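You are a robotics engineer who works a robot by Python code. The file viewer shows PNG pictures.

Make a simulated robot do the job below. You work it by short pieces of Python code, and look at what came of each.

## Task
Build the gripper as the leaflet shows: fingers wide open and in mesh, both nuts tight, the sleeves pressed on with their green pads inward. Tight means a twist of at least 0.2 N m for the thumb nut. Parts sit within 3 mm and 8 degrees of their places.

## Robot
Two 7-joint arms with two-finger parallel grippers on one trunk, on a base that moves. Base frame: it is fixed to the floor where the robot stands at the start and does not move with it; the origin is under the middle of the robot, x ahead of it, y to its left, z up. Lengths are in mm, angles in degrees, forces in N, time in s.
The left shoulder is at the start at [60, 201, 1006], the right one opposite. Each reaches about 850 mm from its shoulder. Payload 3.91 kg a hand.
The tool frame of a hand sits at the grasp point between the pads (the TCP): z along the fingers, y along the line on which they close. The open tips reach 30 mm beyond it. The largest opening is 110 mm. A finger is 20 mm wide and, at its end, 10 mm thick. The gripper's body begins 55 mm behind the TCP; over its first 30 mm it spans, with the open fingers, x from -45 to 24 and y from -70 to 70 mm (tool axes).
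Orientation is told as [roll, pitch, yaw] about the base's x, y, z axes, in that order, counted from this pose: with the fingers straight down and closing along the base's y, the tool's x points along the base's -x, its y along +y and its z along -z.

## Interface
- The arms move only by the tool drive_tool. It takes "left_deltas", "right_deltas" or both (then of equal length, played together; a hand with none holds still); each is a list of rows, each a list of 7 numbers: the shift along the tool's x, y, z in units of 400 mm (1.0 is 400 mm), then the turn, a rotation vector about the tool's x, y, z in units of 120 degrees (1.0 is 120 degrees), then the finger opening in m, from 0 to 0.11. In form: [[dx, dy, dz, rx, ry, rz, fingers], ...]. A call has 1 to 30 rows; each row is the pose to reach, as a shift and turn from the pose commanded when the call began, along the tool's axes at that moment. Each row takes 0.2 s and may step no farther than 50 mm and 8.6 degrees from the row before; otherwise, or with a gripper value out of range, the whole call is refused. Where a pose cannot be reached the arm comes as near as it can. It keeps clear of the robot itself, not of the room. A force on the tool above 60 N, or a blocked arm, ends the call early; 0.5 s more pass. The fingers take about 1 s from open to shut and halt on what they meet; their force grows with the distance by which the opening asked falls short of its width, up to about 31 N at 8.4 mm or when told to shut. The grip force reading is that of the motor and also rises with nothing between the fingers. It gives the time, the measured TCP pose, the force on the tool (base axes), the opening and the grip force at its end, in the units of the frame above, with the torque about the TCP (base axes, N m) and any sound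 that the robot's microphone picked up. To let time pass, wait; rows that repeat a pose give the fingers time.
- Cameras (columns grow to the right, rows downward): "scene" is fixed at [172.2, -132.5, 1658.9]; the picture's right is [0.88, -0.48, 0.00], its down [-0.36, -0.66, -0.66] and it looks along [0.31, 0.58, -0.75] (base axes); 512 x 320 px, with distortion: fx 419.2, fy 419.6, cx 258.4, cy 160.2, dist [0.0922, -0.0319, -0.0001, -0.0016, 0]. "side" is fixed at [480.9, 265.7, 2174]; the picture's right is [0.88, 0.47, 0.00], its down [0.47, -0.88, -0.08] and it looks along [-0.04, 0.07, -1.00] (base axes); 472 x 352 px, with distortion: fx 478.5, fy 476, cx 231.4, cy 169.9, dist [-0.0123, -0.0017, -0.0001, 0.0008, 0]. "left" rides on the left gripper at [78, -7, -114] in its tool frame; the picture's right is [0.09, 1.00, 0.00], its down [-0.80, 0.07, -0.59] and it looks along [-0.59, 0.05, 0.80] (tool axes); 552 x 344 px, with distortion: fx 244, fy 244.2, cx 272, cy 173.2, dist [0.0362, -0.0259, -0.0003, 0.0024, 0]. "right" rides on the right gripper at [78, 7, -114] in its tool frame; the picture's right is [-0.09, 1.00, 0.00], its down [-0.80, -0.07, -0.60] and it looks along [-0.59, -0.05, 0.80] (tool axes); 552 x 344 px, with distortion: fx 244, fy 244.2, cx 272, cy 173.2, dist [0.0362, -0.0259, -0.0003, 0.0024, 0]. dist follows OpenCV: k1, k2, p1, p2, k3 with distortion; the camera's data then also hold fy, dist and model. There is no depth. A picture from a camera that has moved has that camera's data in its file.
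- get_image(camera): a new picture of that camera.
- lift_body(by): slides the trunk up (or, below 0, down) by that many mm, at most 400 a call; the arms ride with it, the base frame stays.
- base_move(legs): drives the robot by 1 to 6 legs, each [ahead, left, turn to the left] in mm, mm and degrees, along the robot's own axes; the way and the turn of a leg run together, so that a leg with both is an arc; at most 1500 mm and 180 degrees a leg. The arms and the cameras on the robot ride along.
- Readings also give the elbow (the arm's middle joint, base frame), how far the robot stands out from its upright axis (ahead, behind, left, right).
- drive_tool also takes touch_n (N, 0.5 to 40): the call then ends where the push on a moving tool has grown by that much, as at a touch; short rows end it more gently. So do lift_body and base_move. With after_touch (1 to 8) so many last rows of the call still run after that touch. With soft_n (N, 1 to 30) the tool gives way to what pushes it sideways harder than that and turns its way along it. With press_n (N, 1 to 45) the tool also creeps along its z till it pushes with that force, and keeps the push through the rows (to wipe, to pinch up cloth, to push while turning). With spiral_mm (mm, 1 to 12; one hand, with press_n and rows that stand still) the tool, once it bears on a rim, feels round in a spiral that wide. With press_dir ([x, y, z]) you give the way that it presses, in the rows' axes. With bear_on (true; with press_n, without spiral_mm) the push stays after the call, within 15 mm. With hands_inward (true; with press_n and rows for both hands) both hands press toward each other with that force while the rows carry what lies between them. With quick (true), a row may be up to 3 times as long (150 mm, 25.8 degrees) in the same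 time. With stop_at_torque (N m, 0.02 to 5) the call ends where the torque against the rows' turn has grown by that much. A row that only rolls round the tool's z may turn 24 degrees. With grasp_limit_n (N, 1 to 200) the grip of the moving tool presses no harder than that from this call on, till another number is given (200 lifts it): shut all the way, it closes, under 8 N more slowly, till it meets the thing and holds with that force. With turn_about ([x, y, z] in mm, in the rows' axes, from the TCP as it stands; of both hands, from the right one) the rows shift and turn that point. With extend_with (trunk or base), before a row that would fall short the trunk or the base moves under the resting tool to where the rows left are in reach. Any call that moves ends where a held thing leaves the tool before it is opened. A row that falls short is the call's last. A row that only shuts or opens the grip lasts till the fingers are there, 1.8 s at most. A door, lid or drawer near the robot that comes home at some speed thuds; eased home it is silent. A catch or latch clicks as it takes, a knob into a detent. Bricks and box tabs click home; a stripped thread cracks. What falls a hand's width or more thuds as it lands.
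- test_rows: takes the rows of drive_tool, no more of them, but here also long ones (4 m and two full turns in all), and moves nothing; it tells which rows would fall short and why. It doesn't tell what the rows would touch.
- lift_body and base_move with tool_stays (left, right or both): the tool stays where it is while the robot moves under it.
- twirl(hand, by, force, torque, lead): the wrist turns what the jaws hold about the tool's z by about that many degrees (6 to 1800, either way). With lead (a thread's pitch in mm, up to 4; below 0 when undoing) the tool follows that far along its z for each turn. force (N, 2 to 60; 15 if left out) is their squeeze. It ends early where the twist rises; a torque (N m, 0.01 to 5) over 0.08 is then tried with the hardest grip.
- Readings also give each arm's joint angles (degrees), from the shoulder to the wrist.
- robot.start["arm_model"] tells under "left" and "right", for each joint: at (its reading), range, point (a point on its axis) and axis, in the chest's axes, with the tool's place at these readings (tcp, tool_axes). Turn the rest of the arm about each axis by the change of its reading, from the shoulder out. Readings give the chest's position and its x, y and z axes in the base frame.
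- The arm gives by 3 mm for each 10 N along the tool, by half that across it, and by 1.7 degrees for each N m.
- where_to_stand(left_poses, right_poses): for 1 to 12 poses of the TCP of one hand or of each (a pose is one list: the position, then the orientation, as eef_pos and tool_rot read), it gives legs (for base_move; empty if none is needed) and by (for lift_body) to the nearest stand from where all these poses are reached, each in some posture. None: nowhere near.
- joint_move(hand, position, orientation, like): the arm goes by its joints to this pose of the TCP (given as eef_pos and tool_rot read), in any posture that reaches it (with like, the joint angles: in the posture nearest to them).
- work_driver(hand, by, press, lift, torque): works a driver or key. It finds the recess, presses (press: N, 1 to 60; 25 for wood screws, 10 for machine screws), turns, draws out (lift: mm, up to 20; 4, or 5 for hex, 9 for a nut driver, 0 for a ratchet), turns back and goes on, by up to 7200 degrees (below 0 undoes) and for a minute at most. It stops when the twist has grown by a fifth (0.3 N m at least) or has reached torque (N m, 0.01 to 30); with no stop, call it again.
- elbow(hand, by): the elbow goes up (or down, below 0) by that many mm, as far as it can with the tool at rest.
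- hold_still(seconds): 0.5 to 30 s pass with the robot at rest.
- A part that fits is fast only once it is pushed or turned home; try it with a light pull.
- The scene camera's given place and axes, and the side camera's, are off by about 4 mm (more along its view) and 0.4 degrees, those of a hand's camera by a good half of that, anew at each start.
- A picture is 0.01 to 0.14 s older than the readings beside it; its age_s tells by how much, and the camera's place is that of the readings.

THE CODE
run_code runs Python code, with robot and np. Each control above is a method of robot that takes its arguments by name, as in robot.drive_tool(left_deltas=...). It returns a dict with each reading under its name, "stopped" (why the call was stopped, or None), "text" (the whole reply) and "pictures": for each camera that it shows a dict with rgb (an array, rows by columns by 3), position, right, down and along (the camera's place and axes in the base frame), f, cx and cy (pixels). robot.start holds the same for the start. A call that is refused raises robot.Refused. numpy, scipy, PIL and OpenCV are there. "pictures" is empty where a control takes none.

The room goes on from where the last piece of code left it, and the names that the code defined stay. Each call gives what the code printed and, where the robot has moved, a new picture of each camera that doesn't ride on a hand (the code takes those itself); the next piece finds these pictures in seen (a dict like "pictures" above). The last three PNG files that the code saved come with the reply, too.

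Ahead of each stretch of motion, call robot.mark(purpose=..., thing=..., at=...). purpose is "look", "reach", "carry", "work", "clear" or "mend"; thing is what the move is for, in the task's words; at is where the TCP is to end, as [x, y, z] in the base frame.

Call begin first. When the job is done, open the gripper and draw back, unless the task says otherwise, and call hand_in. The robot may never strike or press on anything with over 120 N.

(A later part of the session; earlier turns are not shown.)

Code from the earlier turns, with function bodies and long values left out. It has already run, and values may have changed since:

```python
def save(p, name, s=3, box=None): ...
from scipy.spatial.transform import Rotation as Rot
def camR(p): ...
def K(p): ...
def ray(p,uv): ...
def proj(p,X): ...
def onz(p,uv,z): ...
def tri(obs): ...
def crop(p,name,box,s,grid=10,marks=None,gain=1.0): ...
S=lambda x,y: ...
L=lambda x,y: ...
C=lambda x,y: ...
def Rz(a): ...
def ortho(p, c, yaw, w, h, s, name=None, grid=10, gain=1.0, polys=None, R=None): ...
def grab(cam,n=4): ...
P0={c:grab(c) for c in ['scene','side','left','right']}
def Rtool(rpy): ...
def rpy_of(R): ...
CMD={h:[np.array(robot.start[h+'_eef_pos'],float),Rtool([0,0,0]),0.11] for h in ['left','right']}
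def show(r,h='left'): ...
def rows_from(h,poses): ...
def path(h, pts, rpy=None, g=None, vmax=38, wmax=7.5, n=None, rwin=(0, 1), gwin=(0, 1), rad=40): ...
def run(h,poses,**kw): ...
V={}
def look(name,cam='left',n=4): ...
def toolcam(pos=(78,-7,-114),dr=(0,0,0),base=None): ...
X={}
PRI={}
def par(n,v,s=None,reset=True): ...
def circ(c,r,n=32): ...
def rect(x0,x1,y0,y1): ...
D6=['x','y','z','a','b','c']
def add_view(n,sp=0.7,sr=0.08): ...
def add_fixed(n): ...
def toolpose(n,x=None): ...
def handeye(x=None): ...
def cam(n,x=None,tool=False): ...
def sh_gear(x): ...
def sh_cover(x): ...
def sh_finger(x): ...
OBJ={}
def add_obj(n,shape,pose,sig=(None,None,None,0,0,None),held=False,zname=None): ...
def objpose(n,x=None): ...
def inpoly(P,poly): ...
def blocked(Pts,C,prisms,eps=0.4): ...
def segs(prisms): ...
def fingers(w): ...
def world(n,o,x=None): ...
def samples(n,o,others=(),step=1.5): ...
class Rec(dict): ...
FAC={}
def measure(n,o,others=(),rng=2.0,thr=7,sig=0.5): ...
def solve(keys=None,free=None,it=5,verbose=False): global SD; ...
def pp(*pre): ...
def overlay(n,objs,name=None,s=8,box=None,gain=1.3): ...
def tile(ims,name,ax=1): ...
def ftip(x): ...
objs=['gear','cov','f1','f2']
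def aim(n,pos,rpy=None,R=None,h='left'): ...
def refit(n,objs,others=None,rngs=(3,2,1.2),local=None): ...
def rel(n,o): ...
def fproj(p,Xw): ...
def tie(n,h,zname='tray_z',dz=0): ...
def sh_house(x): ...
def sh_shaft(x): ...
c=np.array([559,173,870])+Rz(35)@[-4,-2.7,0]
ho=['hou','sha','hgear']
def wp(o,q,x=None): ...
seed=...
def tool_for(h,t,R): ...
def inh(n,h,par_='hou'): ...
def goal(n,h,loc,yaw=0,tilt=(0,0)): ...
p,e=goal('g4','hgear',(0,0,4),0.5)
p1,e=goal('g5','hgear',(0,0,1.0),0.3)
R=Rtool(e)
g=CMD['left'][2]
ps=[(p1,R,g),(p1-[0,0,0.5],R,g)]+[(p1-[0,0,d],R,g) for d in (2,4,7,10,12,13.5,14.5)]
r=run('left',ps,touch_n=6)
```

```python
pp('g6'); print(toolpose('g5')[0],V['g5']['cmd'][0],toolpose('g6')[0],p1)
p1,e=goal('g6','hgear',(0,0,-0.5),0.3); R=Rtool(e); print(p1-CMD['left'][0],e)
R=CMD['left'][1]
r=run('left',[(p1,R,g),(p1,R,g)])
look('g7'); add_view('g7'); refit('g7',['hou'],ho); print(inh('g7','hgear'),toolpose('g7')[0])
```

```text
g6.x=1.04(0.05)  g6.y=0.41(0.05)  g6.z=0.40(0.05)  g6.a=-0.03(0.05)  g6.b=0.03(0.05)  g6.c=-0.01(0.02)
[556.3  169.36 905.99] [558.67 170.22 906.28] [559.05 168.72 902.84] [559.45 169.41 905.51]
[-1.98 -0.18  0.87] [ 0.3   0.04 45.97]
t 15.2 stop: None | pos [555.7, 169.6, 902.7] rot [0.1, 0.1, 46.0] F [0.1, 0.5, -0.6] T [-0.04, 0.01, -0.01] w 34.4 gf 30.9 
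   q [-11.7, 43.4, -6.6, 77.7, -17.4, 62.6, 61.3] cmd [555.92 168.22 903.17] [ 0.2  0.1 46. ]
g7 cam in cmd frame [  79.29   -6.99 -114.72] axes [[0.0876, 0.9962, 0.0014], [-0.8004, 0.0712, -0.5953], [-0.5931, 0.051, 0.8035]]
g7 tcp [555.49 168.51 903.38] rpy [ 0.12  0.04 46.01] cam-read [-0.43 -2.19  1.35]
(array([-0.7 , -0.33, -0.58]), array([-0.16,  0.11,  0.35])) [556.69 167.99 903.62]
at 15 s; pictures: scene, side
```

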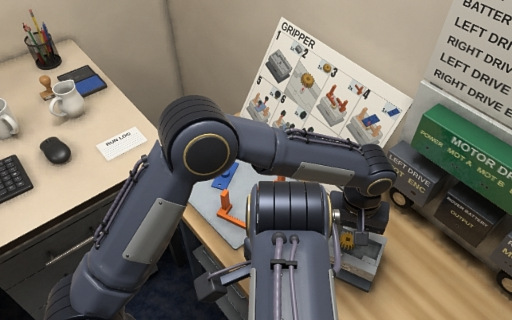

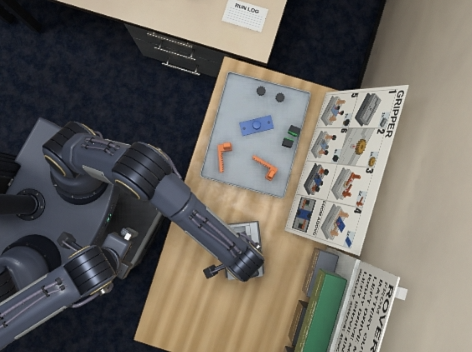

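```python
p1,e=goal('g7','hgear',(-0.1,0,-0.8),0.3)
r=run('left',[(p1,R,g)])
robot.mark(purpose='work',thing='gear',at=[557,169,892])
r=run('left',[(p1,R,g)]*2,press_n=10,spiral_mm=2); print(r['text'][:900])
look('g8'); add_view('g8'); refit('g8',['hou'],ho,rngs=(4,3,2,1.2)); print(inh('g8','hgear'),toolpose('g8')[0])
overlay('g8',ho,'a.png',5)
```

```text
t 15.7 stop: None | pos [556.9, 168.7, 902.1] rot [0.1, 0.1, 46.0] F [0.1, -0.6, -1.3] T [0.0, -0.01, -0.03] w 34.4 gf 31.3 
   q [-11.6, 43.4, -6.6, 77.7, -17.4, 62.6, 61.2] cmd [556.23 168.72 902.95] [ 0.2  0.1 46. ]
t 33.6 stop: None | pos [557.2, 168.5, 891.1] rot [-0.2, -0.5, 44.7] F [2.7, 0.4, 5.8] T [0.08, -0.09, 0.05] w 34.4 gf 31.3 
   q [-11.9, 44.2, -7.6, 78.8, -17.2, 60.2, 59.9] cmd [557.2 168.5 891.1] [-0.2 -0.5 44.7]
t: 33.6
left_eef_pos: [557.2, 168.5, 891.1]
left_tool_rot: [-0.2, -0.5, 44.7]
left_wrist_force: [2.7, 0.4, 5.8]
left_mean force: [0.91, 1.23, 6.84]
left_torque: [0.08, -0.09, 0.05]
left_gripper_width: 34.4
left_finger_force: 31.3
left_joint angles: [-11.9, 44.2, -7.6, 78.8, -17.2, 60.2, 59.9]
left_elbow: [289.2, 240.9, 1248.3]
right_eef_pos: [306.3, 44.8, 1111.4]
right_tool_rot: [-0.1, 0.0, -0.1]
right_wrist_force: [-0.3, -0.5, 0.9]
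right_mean force: [0.04, 0.06, -0.02]
right_torque: [0.0, -0.01, -0.02]
right_gripper_width: 110.1
right_finger_force: 0.1
right_joint angles: [-44.2, 21.8, 13.4, 88.7, -15.6, 87.4, 60.5]
right_elbow: [149.2, -227.6, 1329.9]
left joints allow a turn about the tool's z of: [260.0, -130.0]
the left tool went since the first touch: [-0.4, 0.1, -0.9]
trunk travel left (down, up): [-451.0, 139.0]
robot x, y, heading: [-1.6, -0.6, 0.1]
stands out: [613.0, 287.0, 30
g8 cam in cmd frame [  77.74   -5.9  -114.96] axes [[0.0868, 0.9962, -0.0012], [-0.8013, 0.0691, -0.5942], [-0.5919, 0.0525, 0.8043]]
g8 tcp [556.89 169.05 891.61] rpy [-0.16 -0.52 44.69] cam-read [-0.62  1.1   1.03]
(array([  0.28,   0.28, -12.44]), array([-0.33, -0.42, -0.91])) [556.84 168.96 891.76]
at 34 s; pictures: scene, side, a.png
```

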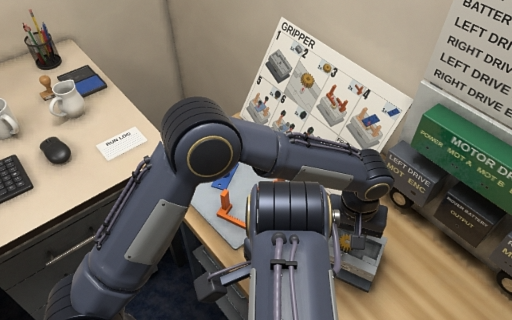

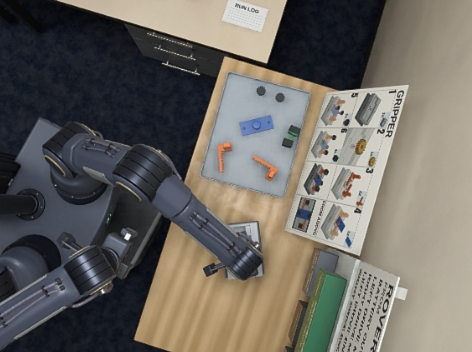

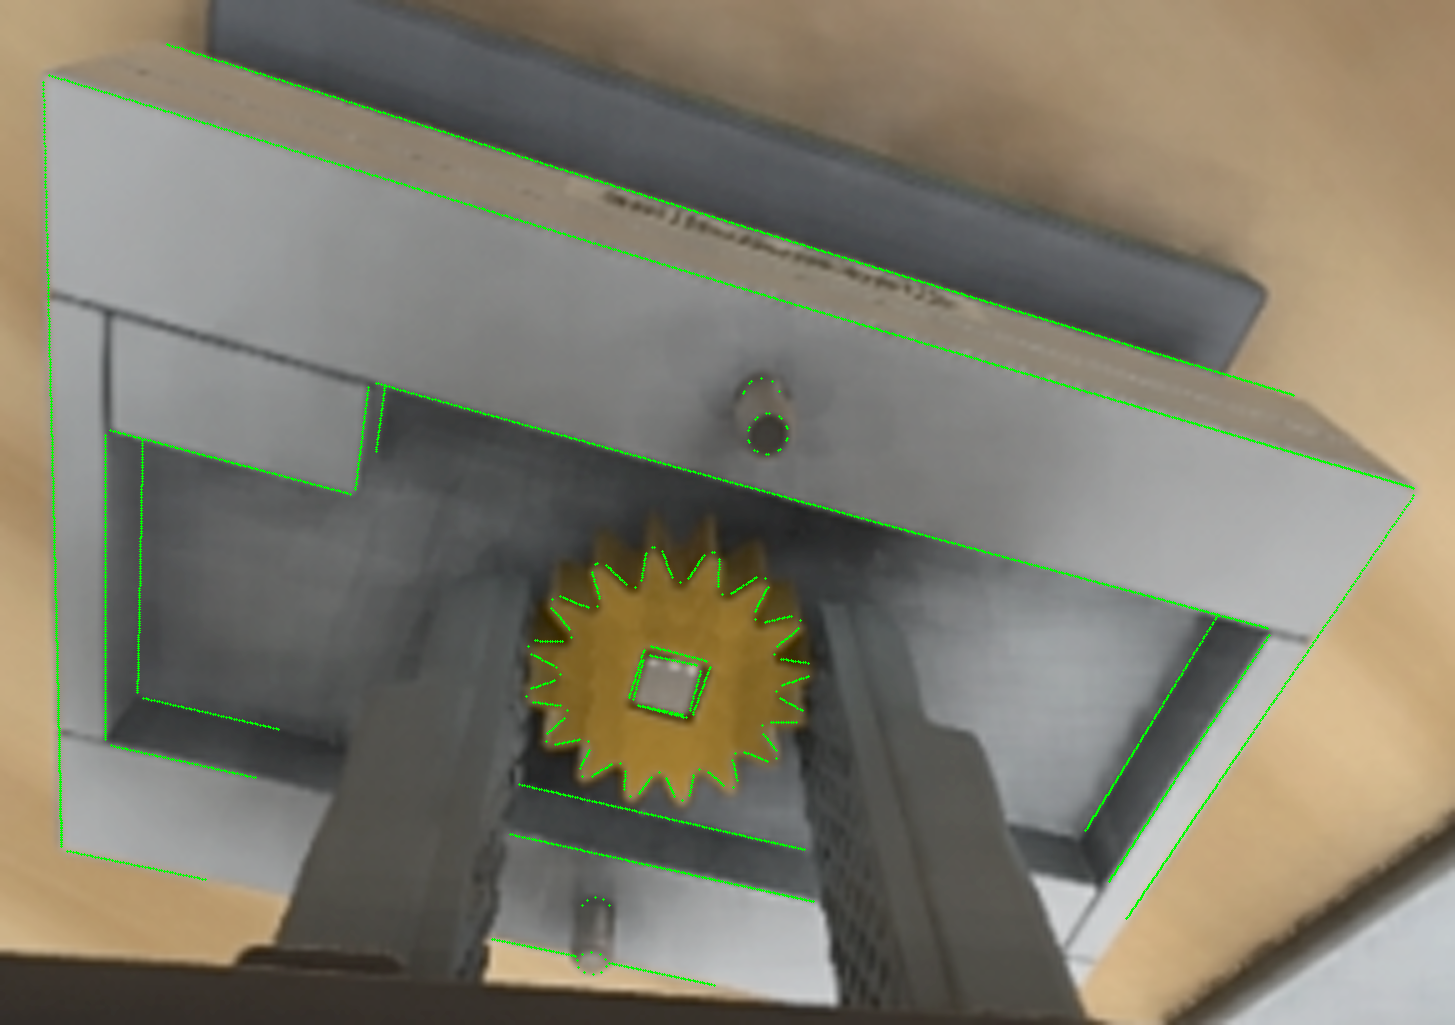

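```python
def resync(n):
    # restate the commanded pose as the fitted one (rows are relative, so only the bookkeeping changes)
    tp,tR=toolpose(n); CMD['left'][0]=tp.copy(); CMD['left'][1]=tR.copy(); V[n]['cmd']=[tp.copy(),tR.copy(),CMD['left'][2]]
resync('g8')
robot.mark(purpose='clear',thing='gear',at=[557,169,893])
c=CMD['left'][0].copy(); R=CMD['left'][1]
r=run('left',[(c+[0,0,1.0],R,0.043)]*2)
look('g9'); add_view('g9')
add_obj('gear2',sh_gear,[0,0,-12,0,0,-0.9],(1,1,1,0,0,5)); OBJ['gear2']['parent']='hou'
ho=['hou','gear2']
refit('g9',['hou'],ho)
for rng in (2,1.2):
    measure('g9','gear2',ho,rng); solve([('g9','gear2')],free=lambda u:u.startswith('gear2'))
solve(); pp('gear2','hou.','f1','tray','fin')
tg=np.array([X['f1.x'],X['f1.y'],X['tray_z']+X['fin_H']+10])
robot.mark(purpose='reach',thing='rack finger',at=[round(tg[0]),round(tg[1]),874])
c=CMD['left'][0].copy()
ps=path('left',[c+[0,0,62],tg+[0,0,70],tg],[0,0,X['f1.c']],0.028,vmax=42,rwin=(0.2,0.8),gwin=(0.25,0.7),rad=35); print(len(ps))
r=run('left',ps)
look('f1a'); add_view('f1a'); refit('f1a',['f1','cov','f2'],rngs=(5,3,2,1.2)); print(rel('f1a','f1'))
overlay('f1a',['f1','cov','f2'],'a.png',3,box=(0,0,552,240))
```

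```text
t 34.4 stop: None | pos [555.9, 169.7, 888.1] rot [0.2, 0.0, 45.5] F [0.5, 0.1, 0.9] T [0.02, -0.01, 0.04] w 42.6 gf 0.1 
   q [-11.8, 44.4, -7.8, 78.7, -16.8, 60.4, 60.4] cmd [556.84 168.96 892.76] [-0.17 -0.34 44.79]
g9 cam in cmd frame [  80.06   -7.22 -110.9 ] axes [[0.0988, 0.9951, -0.0042], [-0.803, 0.0772, -0.591], [-0.5878, 0.0618, 0.8066]]
g9 tcp [555.08 168.84 888.75] rpy [ 0.13 -0.07 45.48] cam-read [-1.65 -1.73  1.3 ]
gear2.x=0.23(0.35)  gear2.y=0.31(0.11)  gear2.z=-11.24(0.50)  gear2.a=0.00(0.00)  gear2.b=0.00(0.00)  gear2.c=-0.10(0.14)
hou.x=556.55(0.37)  hou.y=168.70(0.35)  hou.z=870.66(0.89)  hou.a=0.00(0.00)  hou.b=0.00(0.00)  hou.c=34.22(0.06)
f1.x=382.66(0.36)  f1.y=404.42(0.34)  f1.z=0.00(0.00)  f1.a=0.00(0.00)  f1.b=0.00(0.00)  f1.c=32.83(0.11)
tray_z=805.02(0.89)
fin_xo=26.50(0.07)  fin_xi=13.81(0.09)  fin_yb=10.25(0.09)  fin_yf=10.08(0.11)  fin_h=11.58(0.07)  fin_L=69.92(0.18)  fin_xr=18.45(0.11)  fin_xt=14.33(0.14)  fin_t0=15.02(0.14)  fin_p=6.28(0.02)  fin_wr=2.20(0.23)  fin_wt=0.75(0.23)  fin_px=9.78(0.04)  fin_py=5.38(0.06)  fin_H=69.02(0.17)
13
t 38.2 stop: None | pos [377.2, 401.1, 880.6] rot [0.0, 0.3, 33.8] F [-0.1, -0.2, -0.4] T [0.0, -0.02, -0.03] w 27.6 gf 0.0 
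   q [13.5, 17.6, -15.8, 108.0, -17.6, 46.8, 16.8] cmd [382.66 404.42 884.04] [ 0.    0.   32.83]
f1a cam in cmd frame [  84.25   -8.75 -111.46] axes [[0.1034, 0.9946, 0.0021], [-0.8027, 0.0847, -0.5904], [-0.5874, 0.0594, 0.8071]]
f1a tcp [377.28 400.6  880.9 ] rpy [-0.07  0.26 33.78] cam-read [ 0.15 -1.    0.59]
(array([  7.18,   0.58, -75.84]), array([ 0.16, -0.25, -0.98]))
at 38 s; pictures: scene, side, a.png
```

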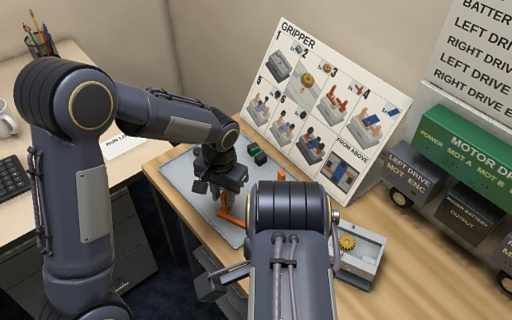

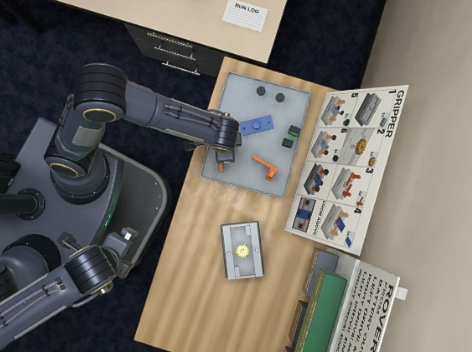

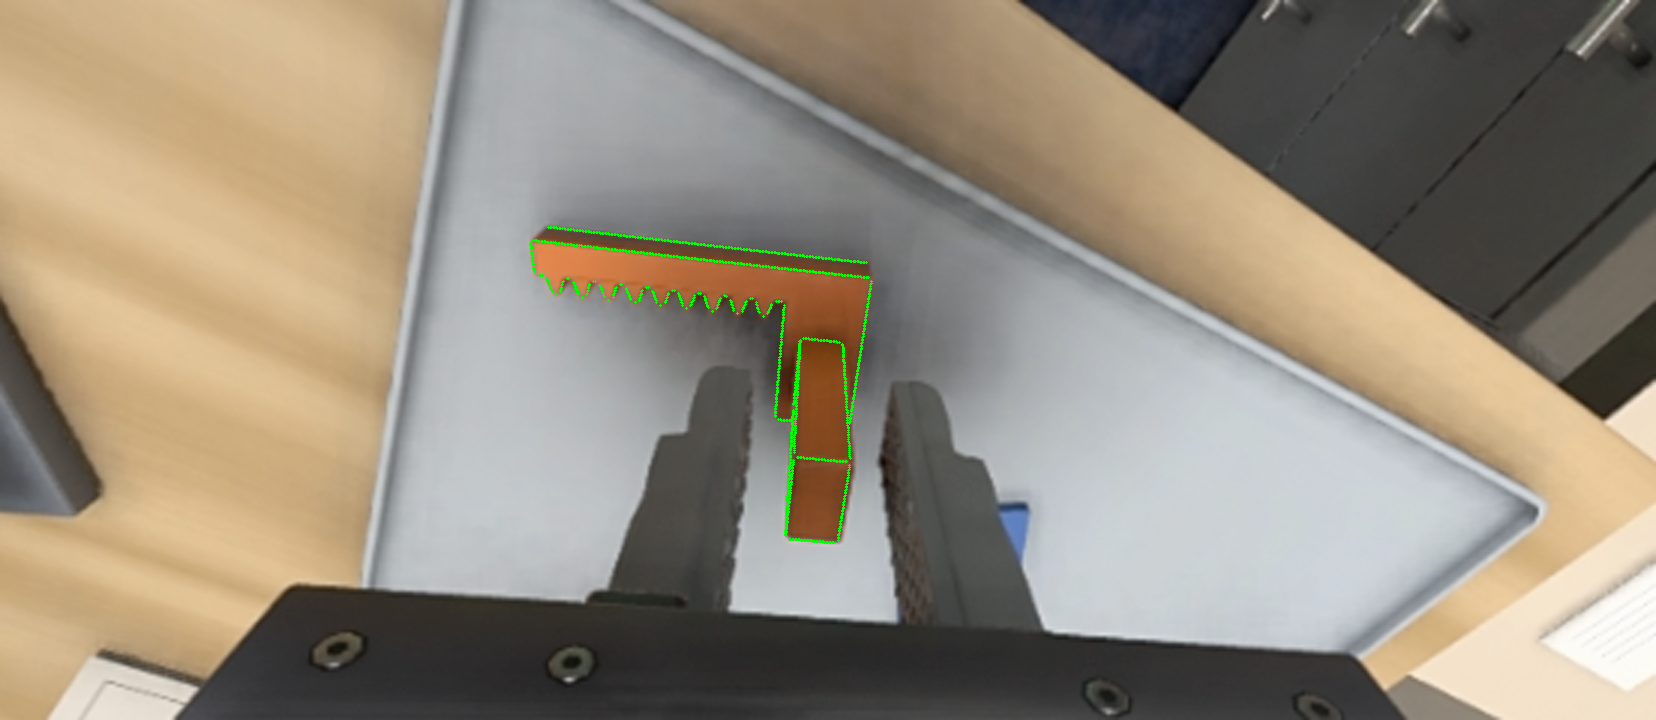

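```python
solve(); resync('f1a')
crop(V['f1a'],'b.png',(245,80,305,190),10,gain=1.5,grid=0)
tg=np.array([X['f1.x'],X['f1.y'],X['tray_z']+X['fin_H']])
r=run('left',path('left',[tg],[0,0,X['f1.c']],n=3))
look('f1b'); add_view('f1b'); refit('f1b',['f1'],rngs=(3,2,1.2)); print(rel('f1b','f1'))
d,a=rel('f1b','f1')
if abs(d[1])<1.5 and abs(d[0])<3:
    r=run('left',[(CMD['left'][0],CMD['left'][1],0.0)])
    look('f1c'); add_view('f1c')
    add_obj('hf1',sh_finger,[d[0],0,d[2],0,0,0],(3,3,2,2,2,5),held=True)
    for rng in (3,2,1.2):
        measure('f1c','hf1',[],rng); solve([('f1c','hf1')],free=lambda u:u.startswith('hf1'))
    pp('hf1'); overlay('f1c',['hf1'],'a.png',9)
```

```text
t 39.1 stop: None | pos [382.8, 406.6, 874.3] rot [0.2, 0.0, 32.8] F [0.5, 0.7, -0.7] T [-0.01, 0.0, 0.0] w 27.6 gf 0.1 
   q [14.3, 19.2, -15.7, 106.8, -17.5, 46.2, 15.2] cmd [382.69 404.4  874.06] [ 0.    0.   32.79]
f1b cam in cmd frame [  77.14   -6.56 -115.04] axes [[0.0889, 0.996, -0.0025], [-0.8025, 0.0702, -0.5925], [-0.59, 0.0547, 0.8056]]
f1b tcp [382.8  406.04 874.65] rpy [ 0.17  0.04 32.85] cam-read [-0.   -1.13  0.7 ]
(array([ -0.64,  -1.47, -70.06]), array([-0.12, -0.04, -0.02]))
t 39.9 stop: None | pos [383.3, 406.5, 874.3] rot [0.1, 0.1, 32.8] F [0.4, -0.4, 0.6] T [-0.04, 0.0, 0.03] w 11.3 gf 30.9 
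   q [14.4, 19.2, -15.7, 106.7, -17.4, 46.3, 15.1] cmd [382.69 404.4  874.06] [ 0.    0.   32.79]
f1c cam in cmd frame [  76.85   -5.92 -114.34] axes [[0.0879, 0.9961, -0.0025], [-0.8028, 0.0694, -0.5923], [-0.5898, 0.054, 0.8057]]
f1c tcp [383.01 406.29 874.29] rpy [ 0.12  0.1  32.82] cam-read [-0.58 -0.41 -0.03]
hf1.x=-0.95(0.09)  hf1.y=-0.33(0.08)  hf1.z=-70.63(0.31)  hf1.a=-0.60(0.11)  hf1.b=0.40(0.19)  hf1.c=-0.13(0.09)
at 40 s; pictures: scene, side, b.png, a.png
```

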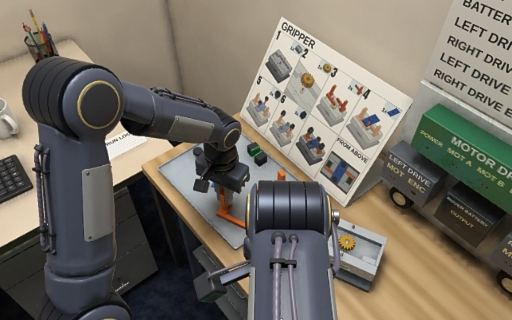

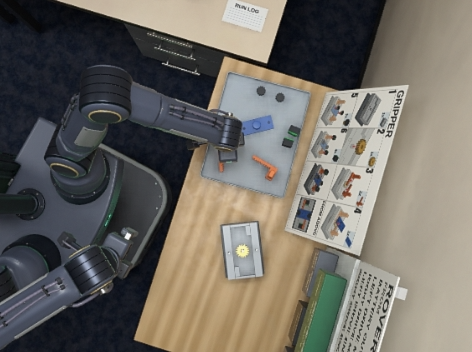

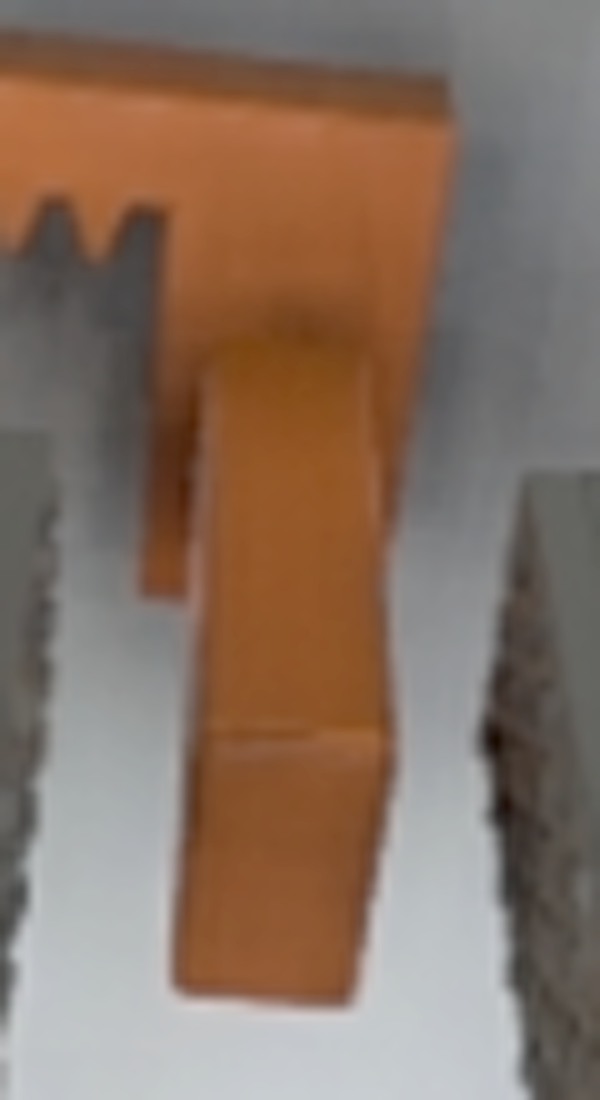

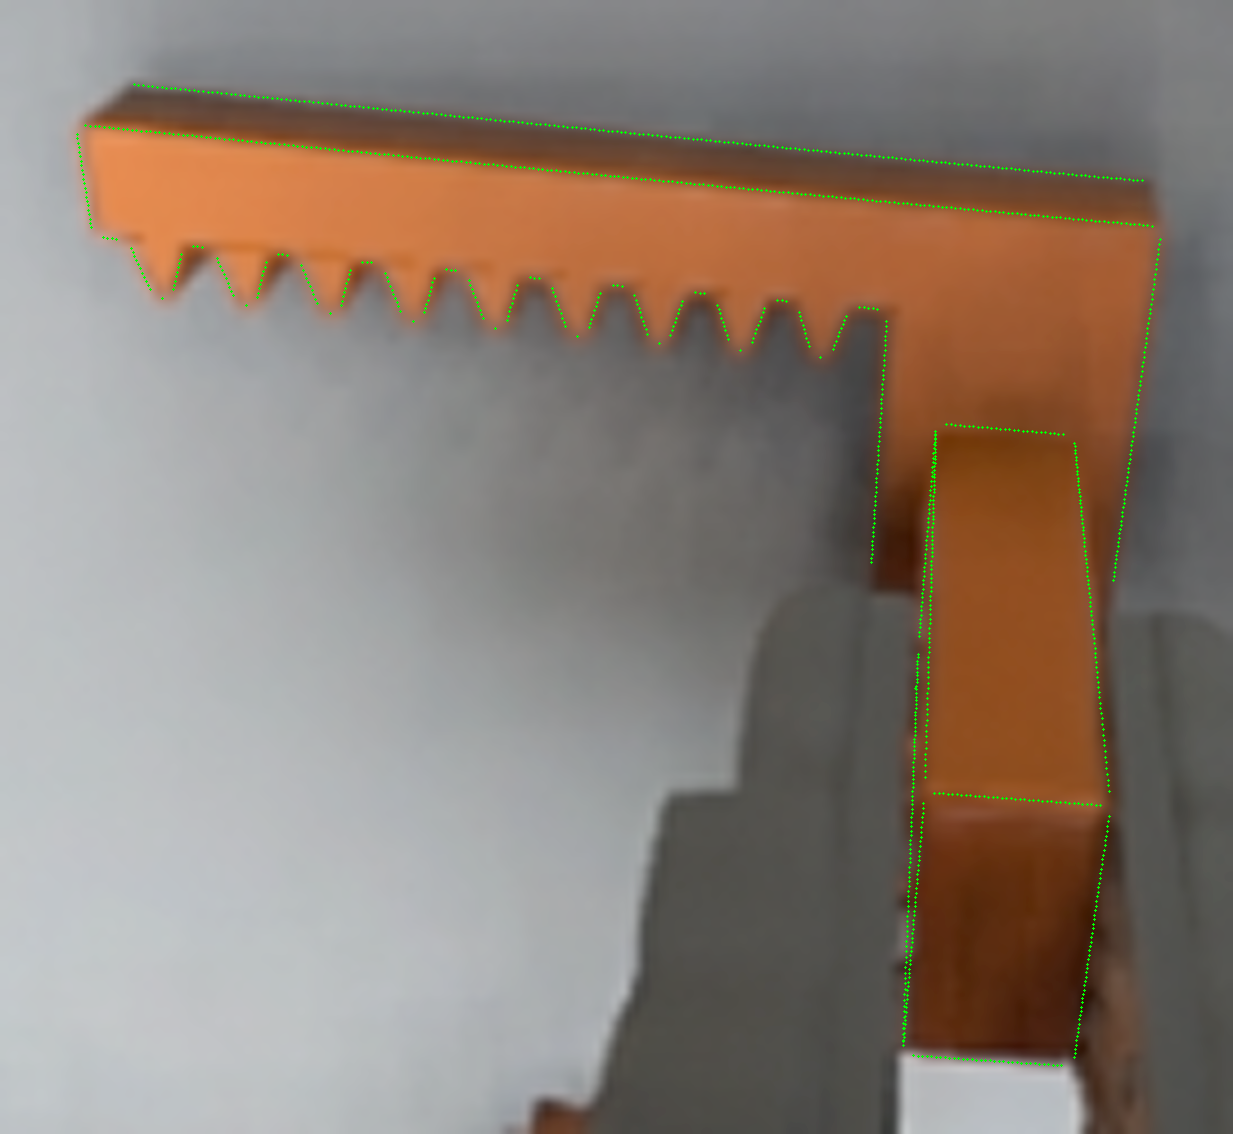

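```python
_shf=sh_finger
def sh_finger(x):
    a=_shf(x); return [a[0],(rect(-10.3,10.3,-6.3,6.3),x['fin_h'],70,'o')]
for k in ['fin_px','fin_py','fin_H']: PRI[k]=(X[k],0)
for o in ['f1','f2','hf1']: OBJ[o]['shape']=sh_finger
def remeasure(cond,rng=1.2):
    for k in list(FAC):
        if k[0]!='pt' and cond(k):
            oth=[o for (n,o) in FAC if n==k[0]]
            measure(k[0],k[1],oth,rng,sig=0.5 if V[k[0]]['hand'] else 1.0)
remeasure(lambda k:k[1] in('f1','f2','hf1'))
par('hf1.a',0,0.3,reset=False); tie('f1c','hf1'); solve(); remeasure(lambda k:k[1] in('f1','f2','hf1')); solve(); pp('hf1','fin','gear2','hou')
resync('f1c'); print(toolpose('f1c')[0])
p,e=goal('f1c','hf1',(-0.3,56.2,5),0); print(p,e)
robot.mark(purpose='carry',thing='rack finger',at=[round(p[0]),round(p[1]),929])
c=CMD['left'][0].copy()
ps=path('left',[c+[0,0,95],p+[0,0,26],p],e,vmax=40,rad=35); ps+=[ps[-1]]; print(len(ps))
r=run('left',ps)
def fitheld(n,h,rngs=(2,1.2),upd=True):
    for rng in rngs:
        measure(n,h,[],rng)
        if upd: solve([k for k in FAC if k[1]==h or k==('pt','tie'+h)],free=lambda u:u.startswith(h+'.'))
    print('held residual',np.median(abs(FAC[(n,h)](X)))*.5)
look('f1d'); add_view('f1d'); ho=['hou','gear2','hf1']; refit('f1d',['hou','gear2'],ho,rngs=(4,3,2,1.2)); fitheld('f1d','hf1'); solve()
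pp('hf1','gear2'); print(inh('f1d','hf1'))
overlay('f1d',ho,'a.png',6)
```

```text
hf1.x=-0.94(0.70)  hf1.y=-0.29(0.82)  hf1.z=-69.68(0.84)  hf1.a=-0.07(0.20)  hf1.b=0.07(0.22)  hf1.c=0.01(0.11)
fin_xo=26.64(0.62)  fin_xi=13.66(0.63)  fin_yb=10.33(0.82)  fin_yf=9.71(0.82)  fin_h=11.64(0.07)  fin_L=69.64(0.82)  fin_xr=18.66(0.62)  fin_xt=14.51(0.62)  fin_t0=14.76(0.82)  fin_p=6.29(0.01)  fin_wr=2.05(0.09)  fin_wt=0.56(0.10)  fin_px=9.78(0.00)  fin_py=5.53(0.00)  fin_H=69.06(0.00)
gear2.x=0.29(0.36)  gear2.y=0.33(0.11)  gear2.z=-11.31(0.50)  gear2.a=0.00(0.00)  gear2.b=0.00(0.00)  gear2.c=-0.10(0.14)
hou_X=46.69(0.08)  hou_Y=72.63(0.12)  hou_x=27.30(0.05)  hou_y=67.00(0.11)  hou_d=11.83(0.06)  hou_bx=14.45(0.04)  hou_by=40.27(0.08)  hou_H=31.74(0.21)  hou.x=556.54(0.36)  hou.y=168.74(0.34)  hou.z=870.64(0.83)  hou.a=0.00(0.00)  hou.b=0.00(0.00)  hou.c=34.21(0.06)
[383.01 406.29 874.51]
[525.28 215.7  945.32] [ 0.07 -0.07 34.2 ]
13
t 42.8 stop: None | pos [525.6, 215.2, 944.7] rot [0.1, -0.4, 34.3] F [-0.3, -0.4, 0.7] T [0.0, -0.01, 0.03] w 11.3 gf 30.7 
   q [-9.5, 33.7, -7.0, 83.6, -18.2, 65.0, 45.8] cmd [525.28 215.7  945.32] [ 0.07 -0.07 34.2 ]
f1d cam in cmd frame [  81.03   -8.66 -113.58] axes [[0.0867, 0.9962, -0.0016], [-0.7979, 0.0685, -0.5989], [-0.5965, 0.0532, 0.8008]]
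f1d tcp [524.9  214.21 945.06] rpy [ 0.15 -0.42 34.24] cam-read [-1.4  -1.99  0.72]
held residual 0.13572180886865096
hf1.x=-0.93(0.69)  hf1.y=-0.26(0.82)  hf1.z=-69.62(0.83)  hf1.a=-0.07(0.20)  hf1.b=0.06(0.20)  hf1.c=-0.05(0.10)
gear2.x=0.02(0.12)  gear2.y=0.23(0.05)  gear2.z=-11.08(0.39)  gear2.a=0.00(0.00)  gear2.b=0.00(0.00)  gear2.c=-0.13(0.13)
(array([-1.14, 55.23,  4.61]), array([ 0.14, -0.27, -0.03]))
at 43 s; pictures: scene, side, a.png
```

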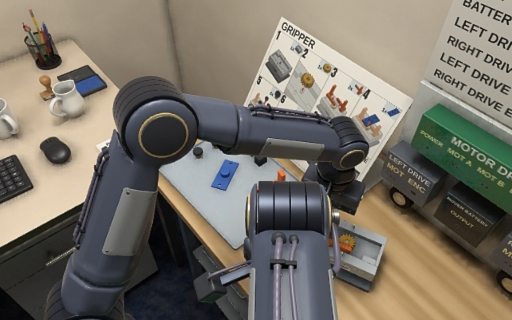

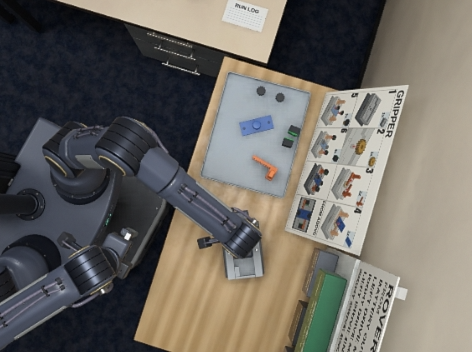

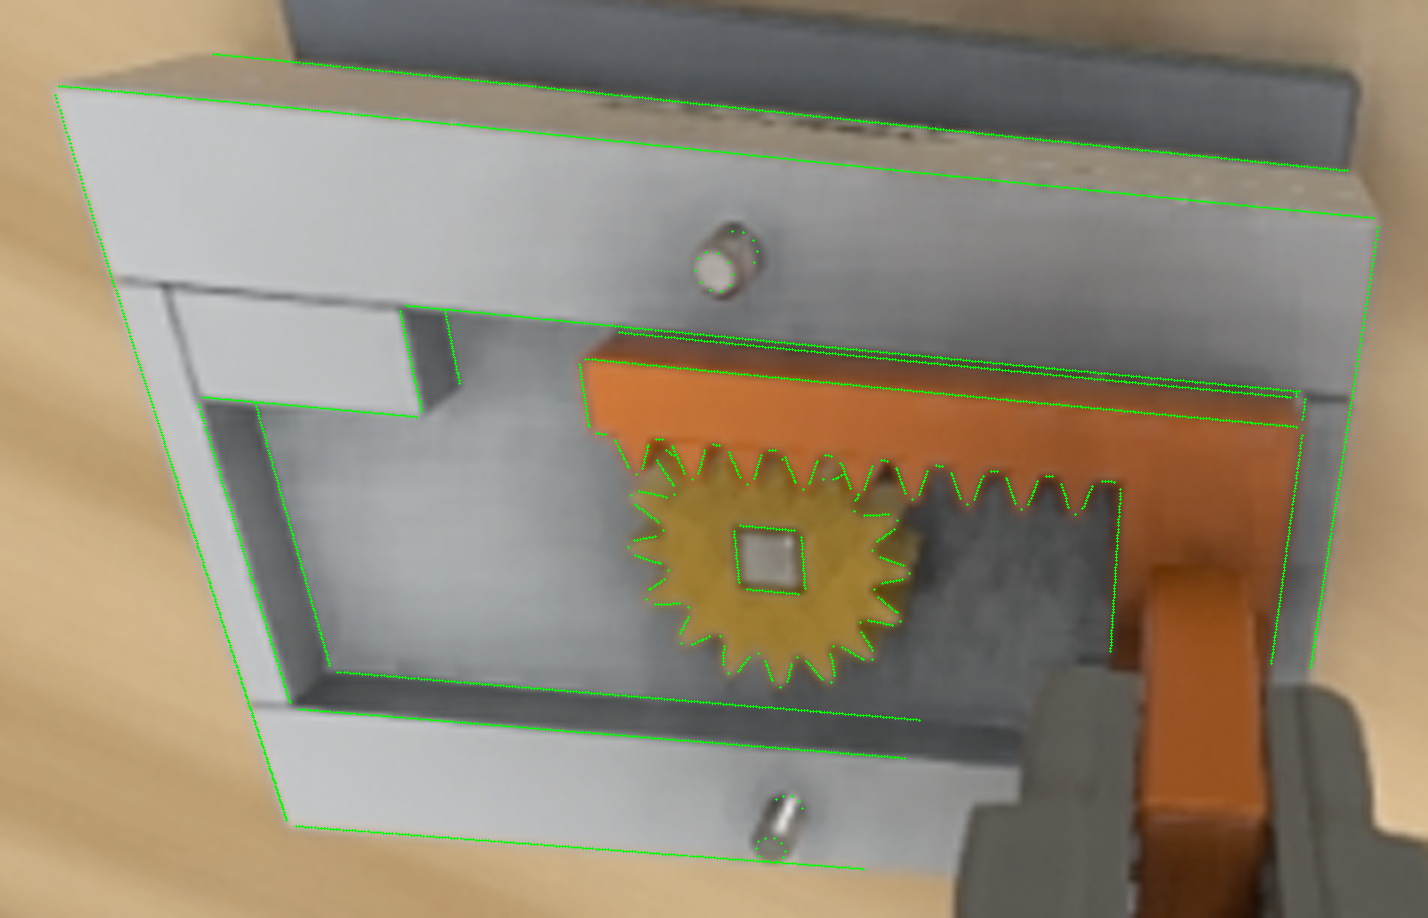

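```python
def fin_target(s):
    y=s*X['gear2.y']+X['fin_t0']+6.5*X['fin_p']-16*np.sin(np.radians(X['gear2.c']))
    x=((-X['hou_x']+X['fin_xo'])+(X['hou_bx']-X['fin_xi']))/2-0.15
    return s*x,s*y
tx,ty=fin_target(1); print(tx,ty)
p,e=goal('f1d','hf1',(tx,ty,1.2),0); R=CMD['left'][1]
# keep the hand's tilt: aim by the shift alone
def shift(n,h,loc):
    cur,_=inh(n,h); tp,Rp=objpose('hou'); return CMD['left'][0]+Rp@(np.array(loc,float)-cur)
p=shift('f1d','hf1',(tx,ty,1.2))
r=run('left',path('left',[p],n=2)+[(p,R,0.0)])
look('f1e'); add_view('f1e'); refit('f1e',['hou','gear2'],ho); fitheld('f1e','hf1',upd=False); print(inh('f1e','hf1'))
```

```text
-0.08934515200529933 55.91599433877875
t 43.6 stop: None | pos [525.6, 216.1, 942.4] rot [0.1, -0.4, 34.3] F [0.4, -0.6, 0.0] T [-0.01, -0.01, -0.03] w 11.3 gf 30.2 
   q [-9.2, 33.8, -7.1, 83.8, -18.3, 64.6, 45.6] cmd [525.77 216.85 941.92] [ 0.07 -0.07 34.2 ]
f1e cam in cmd frame [  79.71   -7.82 -113.79] axes [[0.0881, 0.9961, -0.0016], [-0.7978, 0.0696, -0.599], [-0.5965, 0.054, 0.8008]]
f1e tcp [525.42 216.   942.32] rpy [ 0.15 -0.42 34.28] cam-read [-0.36 -0.2  -0.17]
held residual 0.08797460598448113
(array([ 0.08, 56.81,  1.54]), array([ 0.14, -0.27, -0.03]))
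at 44 s; pictures: scene, side
```

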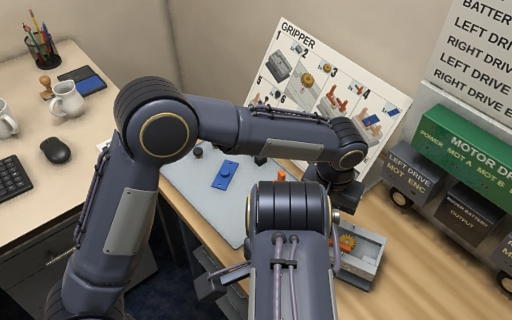

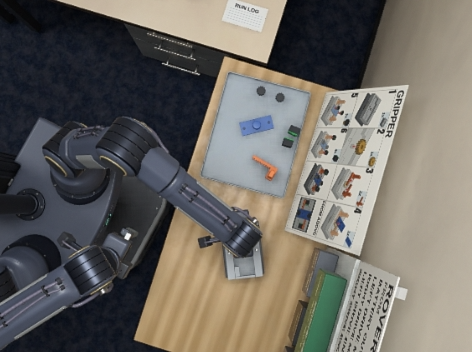

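```python
p=shift('f1e','hf1',(tx,ty,0.2))
r=run('left',[(p+[0,0,0.7],R,0.0),(p,R,0.0)])
look('f1f'); add_view('f1f'); refit('f1f',['hou','gear2'],ho); fitheld('f1f','hf1',upd=False); cur,_=inh('f1f','hf1'); print(cur)
if abs(cur[0]-tx)<0.5 and abs(cur[1]-ty)<0.35:
    p=shift('f1f','hf1',(cur[0],(ty+cur[1])/2,0))
    r=run('left',[(p-[0,0,d],R,0.0) for d in (1,2,3.5,6,9,11,12,13)],touch_n=4)
    look('f1g'); add_view('f1g'); refit('f1g',['hou'],ho,rngs=(4,3,2,1.2)); fitheld('f1g','hf1',upd=False); print(inh('f1g','hf1'))
    overlay('f1g',ho,'a.png',6)
```

```text
t 44.2 stop: None | pos [525.8, 214.7, 939.6] rot [0.1, -0.4, 34.1] F [0.3, 0.1, 0.7] T [0.02, -0.02, 0.04] w 11.3 gf 31.3 
   q [-9.3, 34.0, -7.1, 83.9, -18.3, 64.4, 45.8] cmd [526.13 216.02 940.58] [ 0.07 -0.07 34.2 ]
f1f cam in cmd frame [  81.36   -9.07 -114.23] axes [[0.0881, 0.9961, -0.0003], [-0.7973, 0.0703, -0.5994], [-0.5971, 0.053, 0.8004]]
f1f tcp [525.44 213.87 940.49] rpy [ 0.11 -0.44 34.18] cam-read [-0.71 -1.67  1.78]
held residual 0.13990252568152226
[-0.64 55.24  0.77]
at 44 s; pictures: scene, side
```

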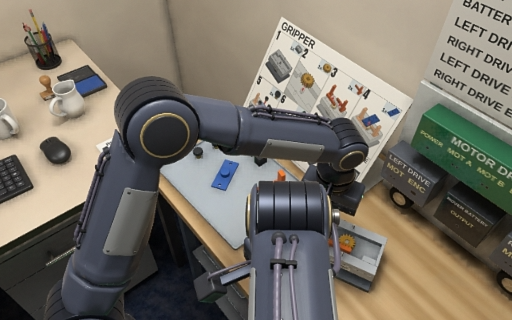

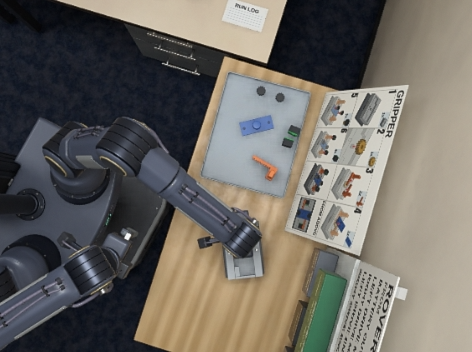

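```python
p=CMD['left'][0]+[0.05,0.35,-0.5]
r=run('left',[(p,R,0.0)])
look('f1f2'); add_view('f1f2'); refit('f1f2',['hou','gear2'],ho); fitheld('f1f2','hf1',upd=False); cur,_=inh('f1f2','hf1'); print(cur)
if abs(cur[0]-tx)<0.5 and abs(cur[1]-ty)<0.35:
    p=CMD['left'][0]-[0,0,cur[2]]
    r=run('left',[(p-[0,0,d],R,0.0) for d in (1,2,3.5,6,9,11,12,13)],touch_n=4)
    look('f1g'); add_view('f1g'); refit('f1g',['hou'],ho,rngs=(4,3,2,1.2)); fitheld('f1g','hf1',upd=False); print(inh('f1g','hf1'))
    overlay('f1g',ho,'a.png',6)
```

```text
t 44.6 stop: None | pos [525.8, 214.7, 939.5] rot [0.1, -0.4, 34.2] F [1.3, 1.1, 1.6] T [-0.04, -0.09, 0.02] w 11.3 gf 31.2 
   q [-9.3, 33.9, -7.1, 84.0, -18.3, 64.3, 45.9] cmd [526.18 216.37 940.08] [ 0.07 -0.07 34.2 ]
f1f2 cam in cmd frame [  81.68   -9.28 -114.63] axes [[0.0881, 0.9961, 0.0003], [-0.7969, 0.0707, -0.6], [-0.5977, 0.0526, 0.8]]
f1f2 tcp [525.45 213.86 940.42] rpy [ 0.09 -0.46 34.23] cam-read [-0.71 -1.67  1.83]
held residual 0.1463725292416974
[-0.61 55.23  0.72]
at 45 s; pictures: scene, side
```

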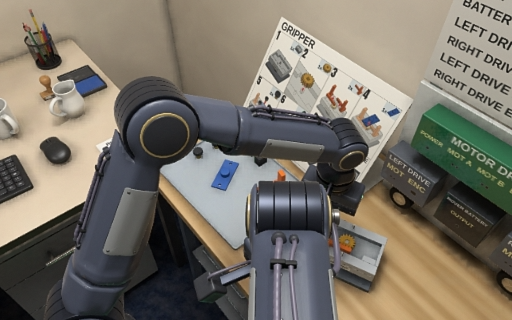

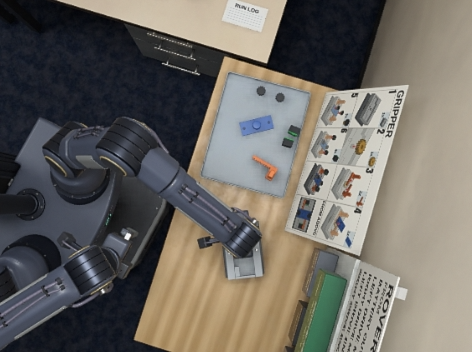

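```python
p=CMD['left'][0]+[0.05,0.2,0.9]
r=run('left',[(p,R,0.0)])
look('f1f3'); add_view('f1f3'); refit('f1f3',['hou','gear2'],ho); fitheld('f1f3','hf1',upd=False); cur,_=inh('f1f3','hf1'); print(cur)
overlay('f1f3',ho,'b.png',10,box=(170,60,320,150))
if abs(cur[0]-tx)<0.4 and abs(cur[1]-ty)<0.35:
    p=CMD['left'][0]-[0,0,cur[2]-0.7]
    r=run('left',[(p-[0,0,d],R,0.0) for d in (1,2,3.5,6,9,11,12,13)],touch_n=4)
    look('f1g'); add_view('f1g'); refit('f1g',['hou'],ho,rngs=(4,3,2,1.2)); fitheld('f1g','hf1',upd=False); print(inh('f1g','hf1'))
    overlay('f1g',ho,'a.png',6)
```

```text
t 45.1 stop: None | pos [524.9, 216.3, 940.7] rot [0.1, -0.4, 34.2] F [-0.6, -1.1, -0.4] T [-0.01, 0.0, 0.0] w 11.3 gf 31.2 
   q [-9.2, 34.0, -7.1, 83.9, -18.2, 64.5, 45.7] cmd [526.23 216.57 940.98] [ 0.07 -0.07 34.2 ]
f1f3 cam in cmd frame [  80.49   -7.07 -112.42] axes [[0.0873, 0.9962, -0.0002], [-0.7984, 0.0699, -0.5981], [-0.5958, 0.0524, 0.8015]]
f1f3 tcp [524.79 215.92 940.27] rpy [ 0.1  -0.39 34.21] cam-read [-0.22 -0.75 -0.86]
held residual 0.12394092095841801
[-0.18 56.25  0.39]
t 47.5 stop: None | pos [525.3, 216.6, 929.9] rot [0.0, -0.5, 34.2] F [0.6, 0.4, 2.4] T [-0.03, -0.01, 0.0] w 11.3 gf 31.2 
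   q [-8.7, 34.7, -7.2, 84.9, -18.3, 62.5, 45.6] cmd [526.23 216.57 928.29] [ 0.07 -0.07 34.2 ]
f1g cam in cmd frame [  79.68   -7.49 -113.82] axes [[0.0888, 0.996, 0.0026], [-0.799, 0.0728, -0.5969], [-0.5947, 0.051, 0.8023]]
f1g tcp [525.44 216.   929.16] rpy [-0.03 -0.41 34.25] cam-read [ 0.28 -1.2  -1.47]
held residual 0.3044975669896365
(array([  0.02,  56.43, -11.25]), array([ 0.02, -0.27, -0.03]))
at 48 s; pictures: scene, side, b.png, a.png
```

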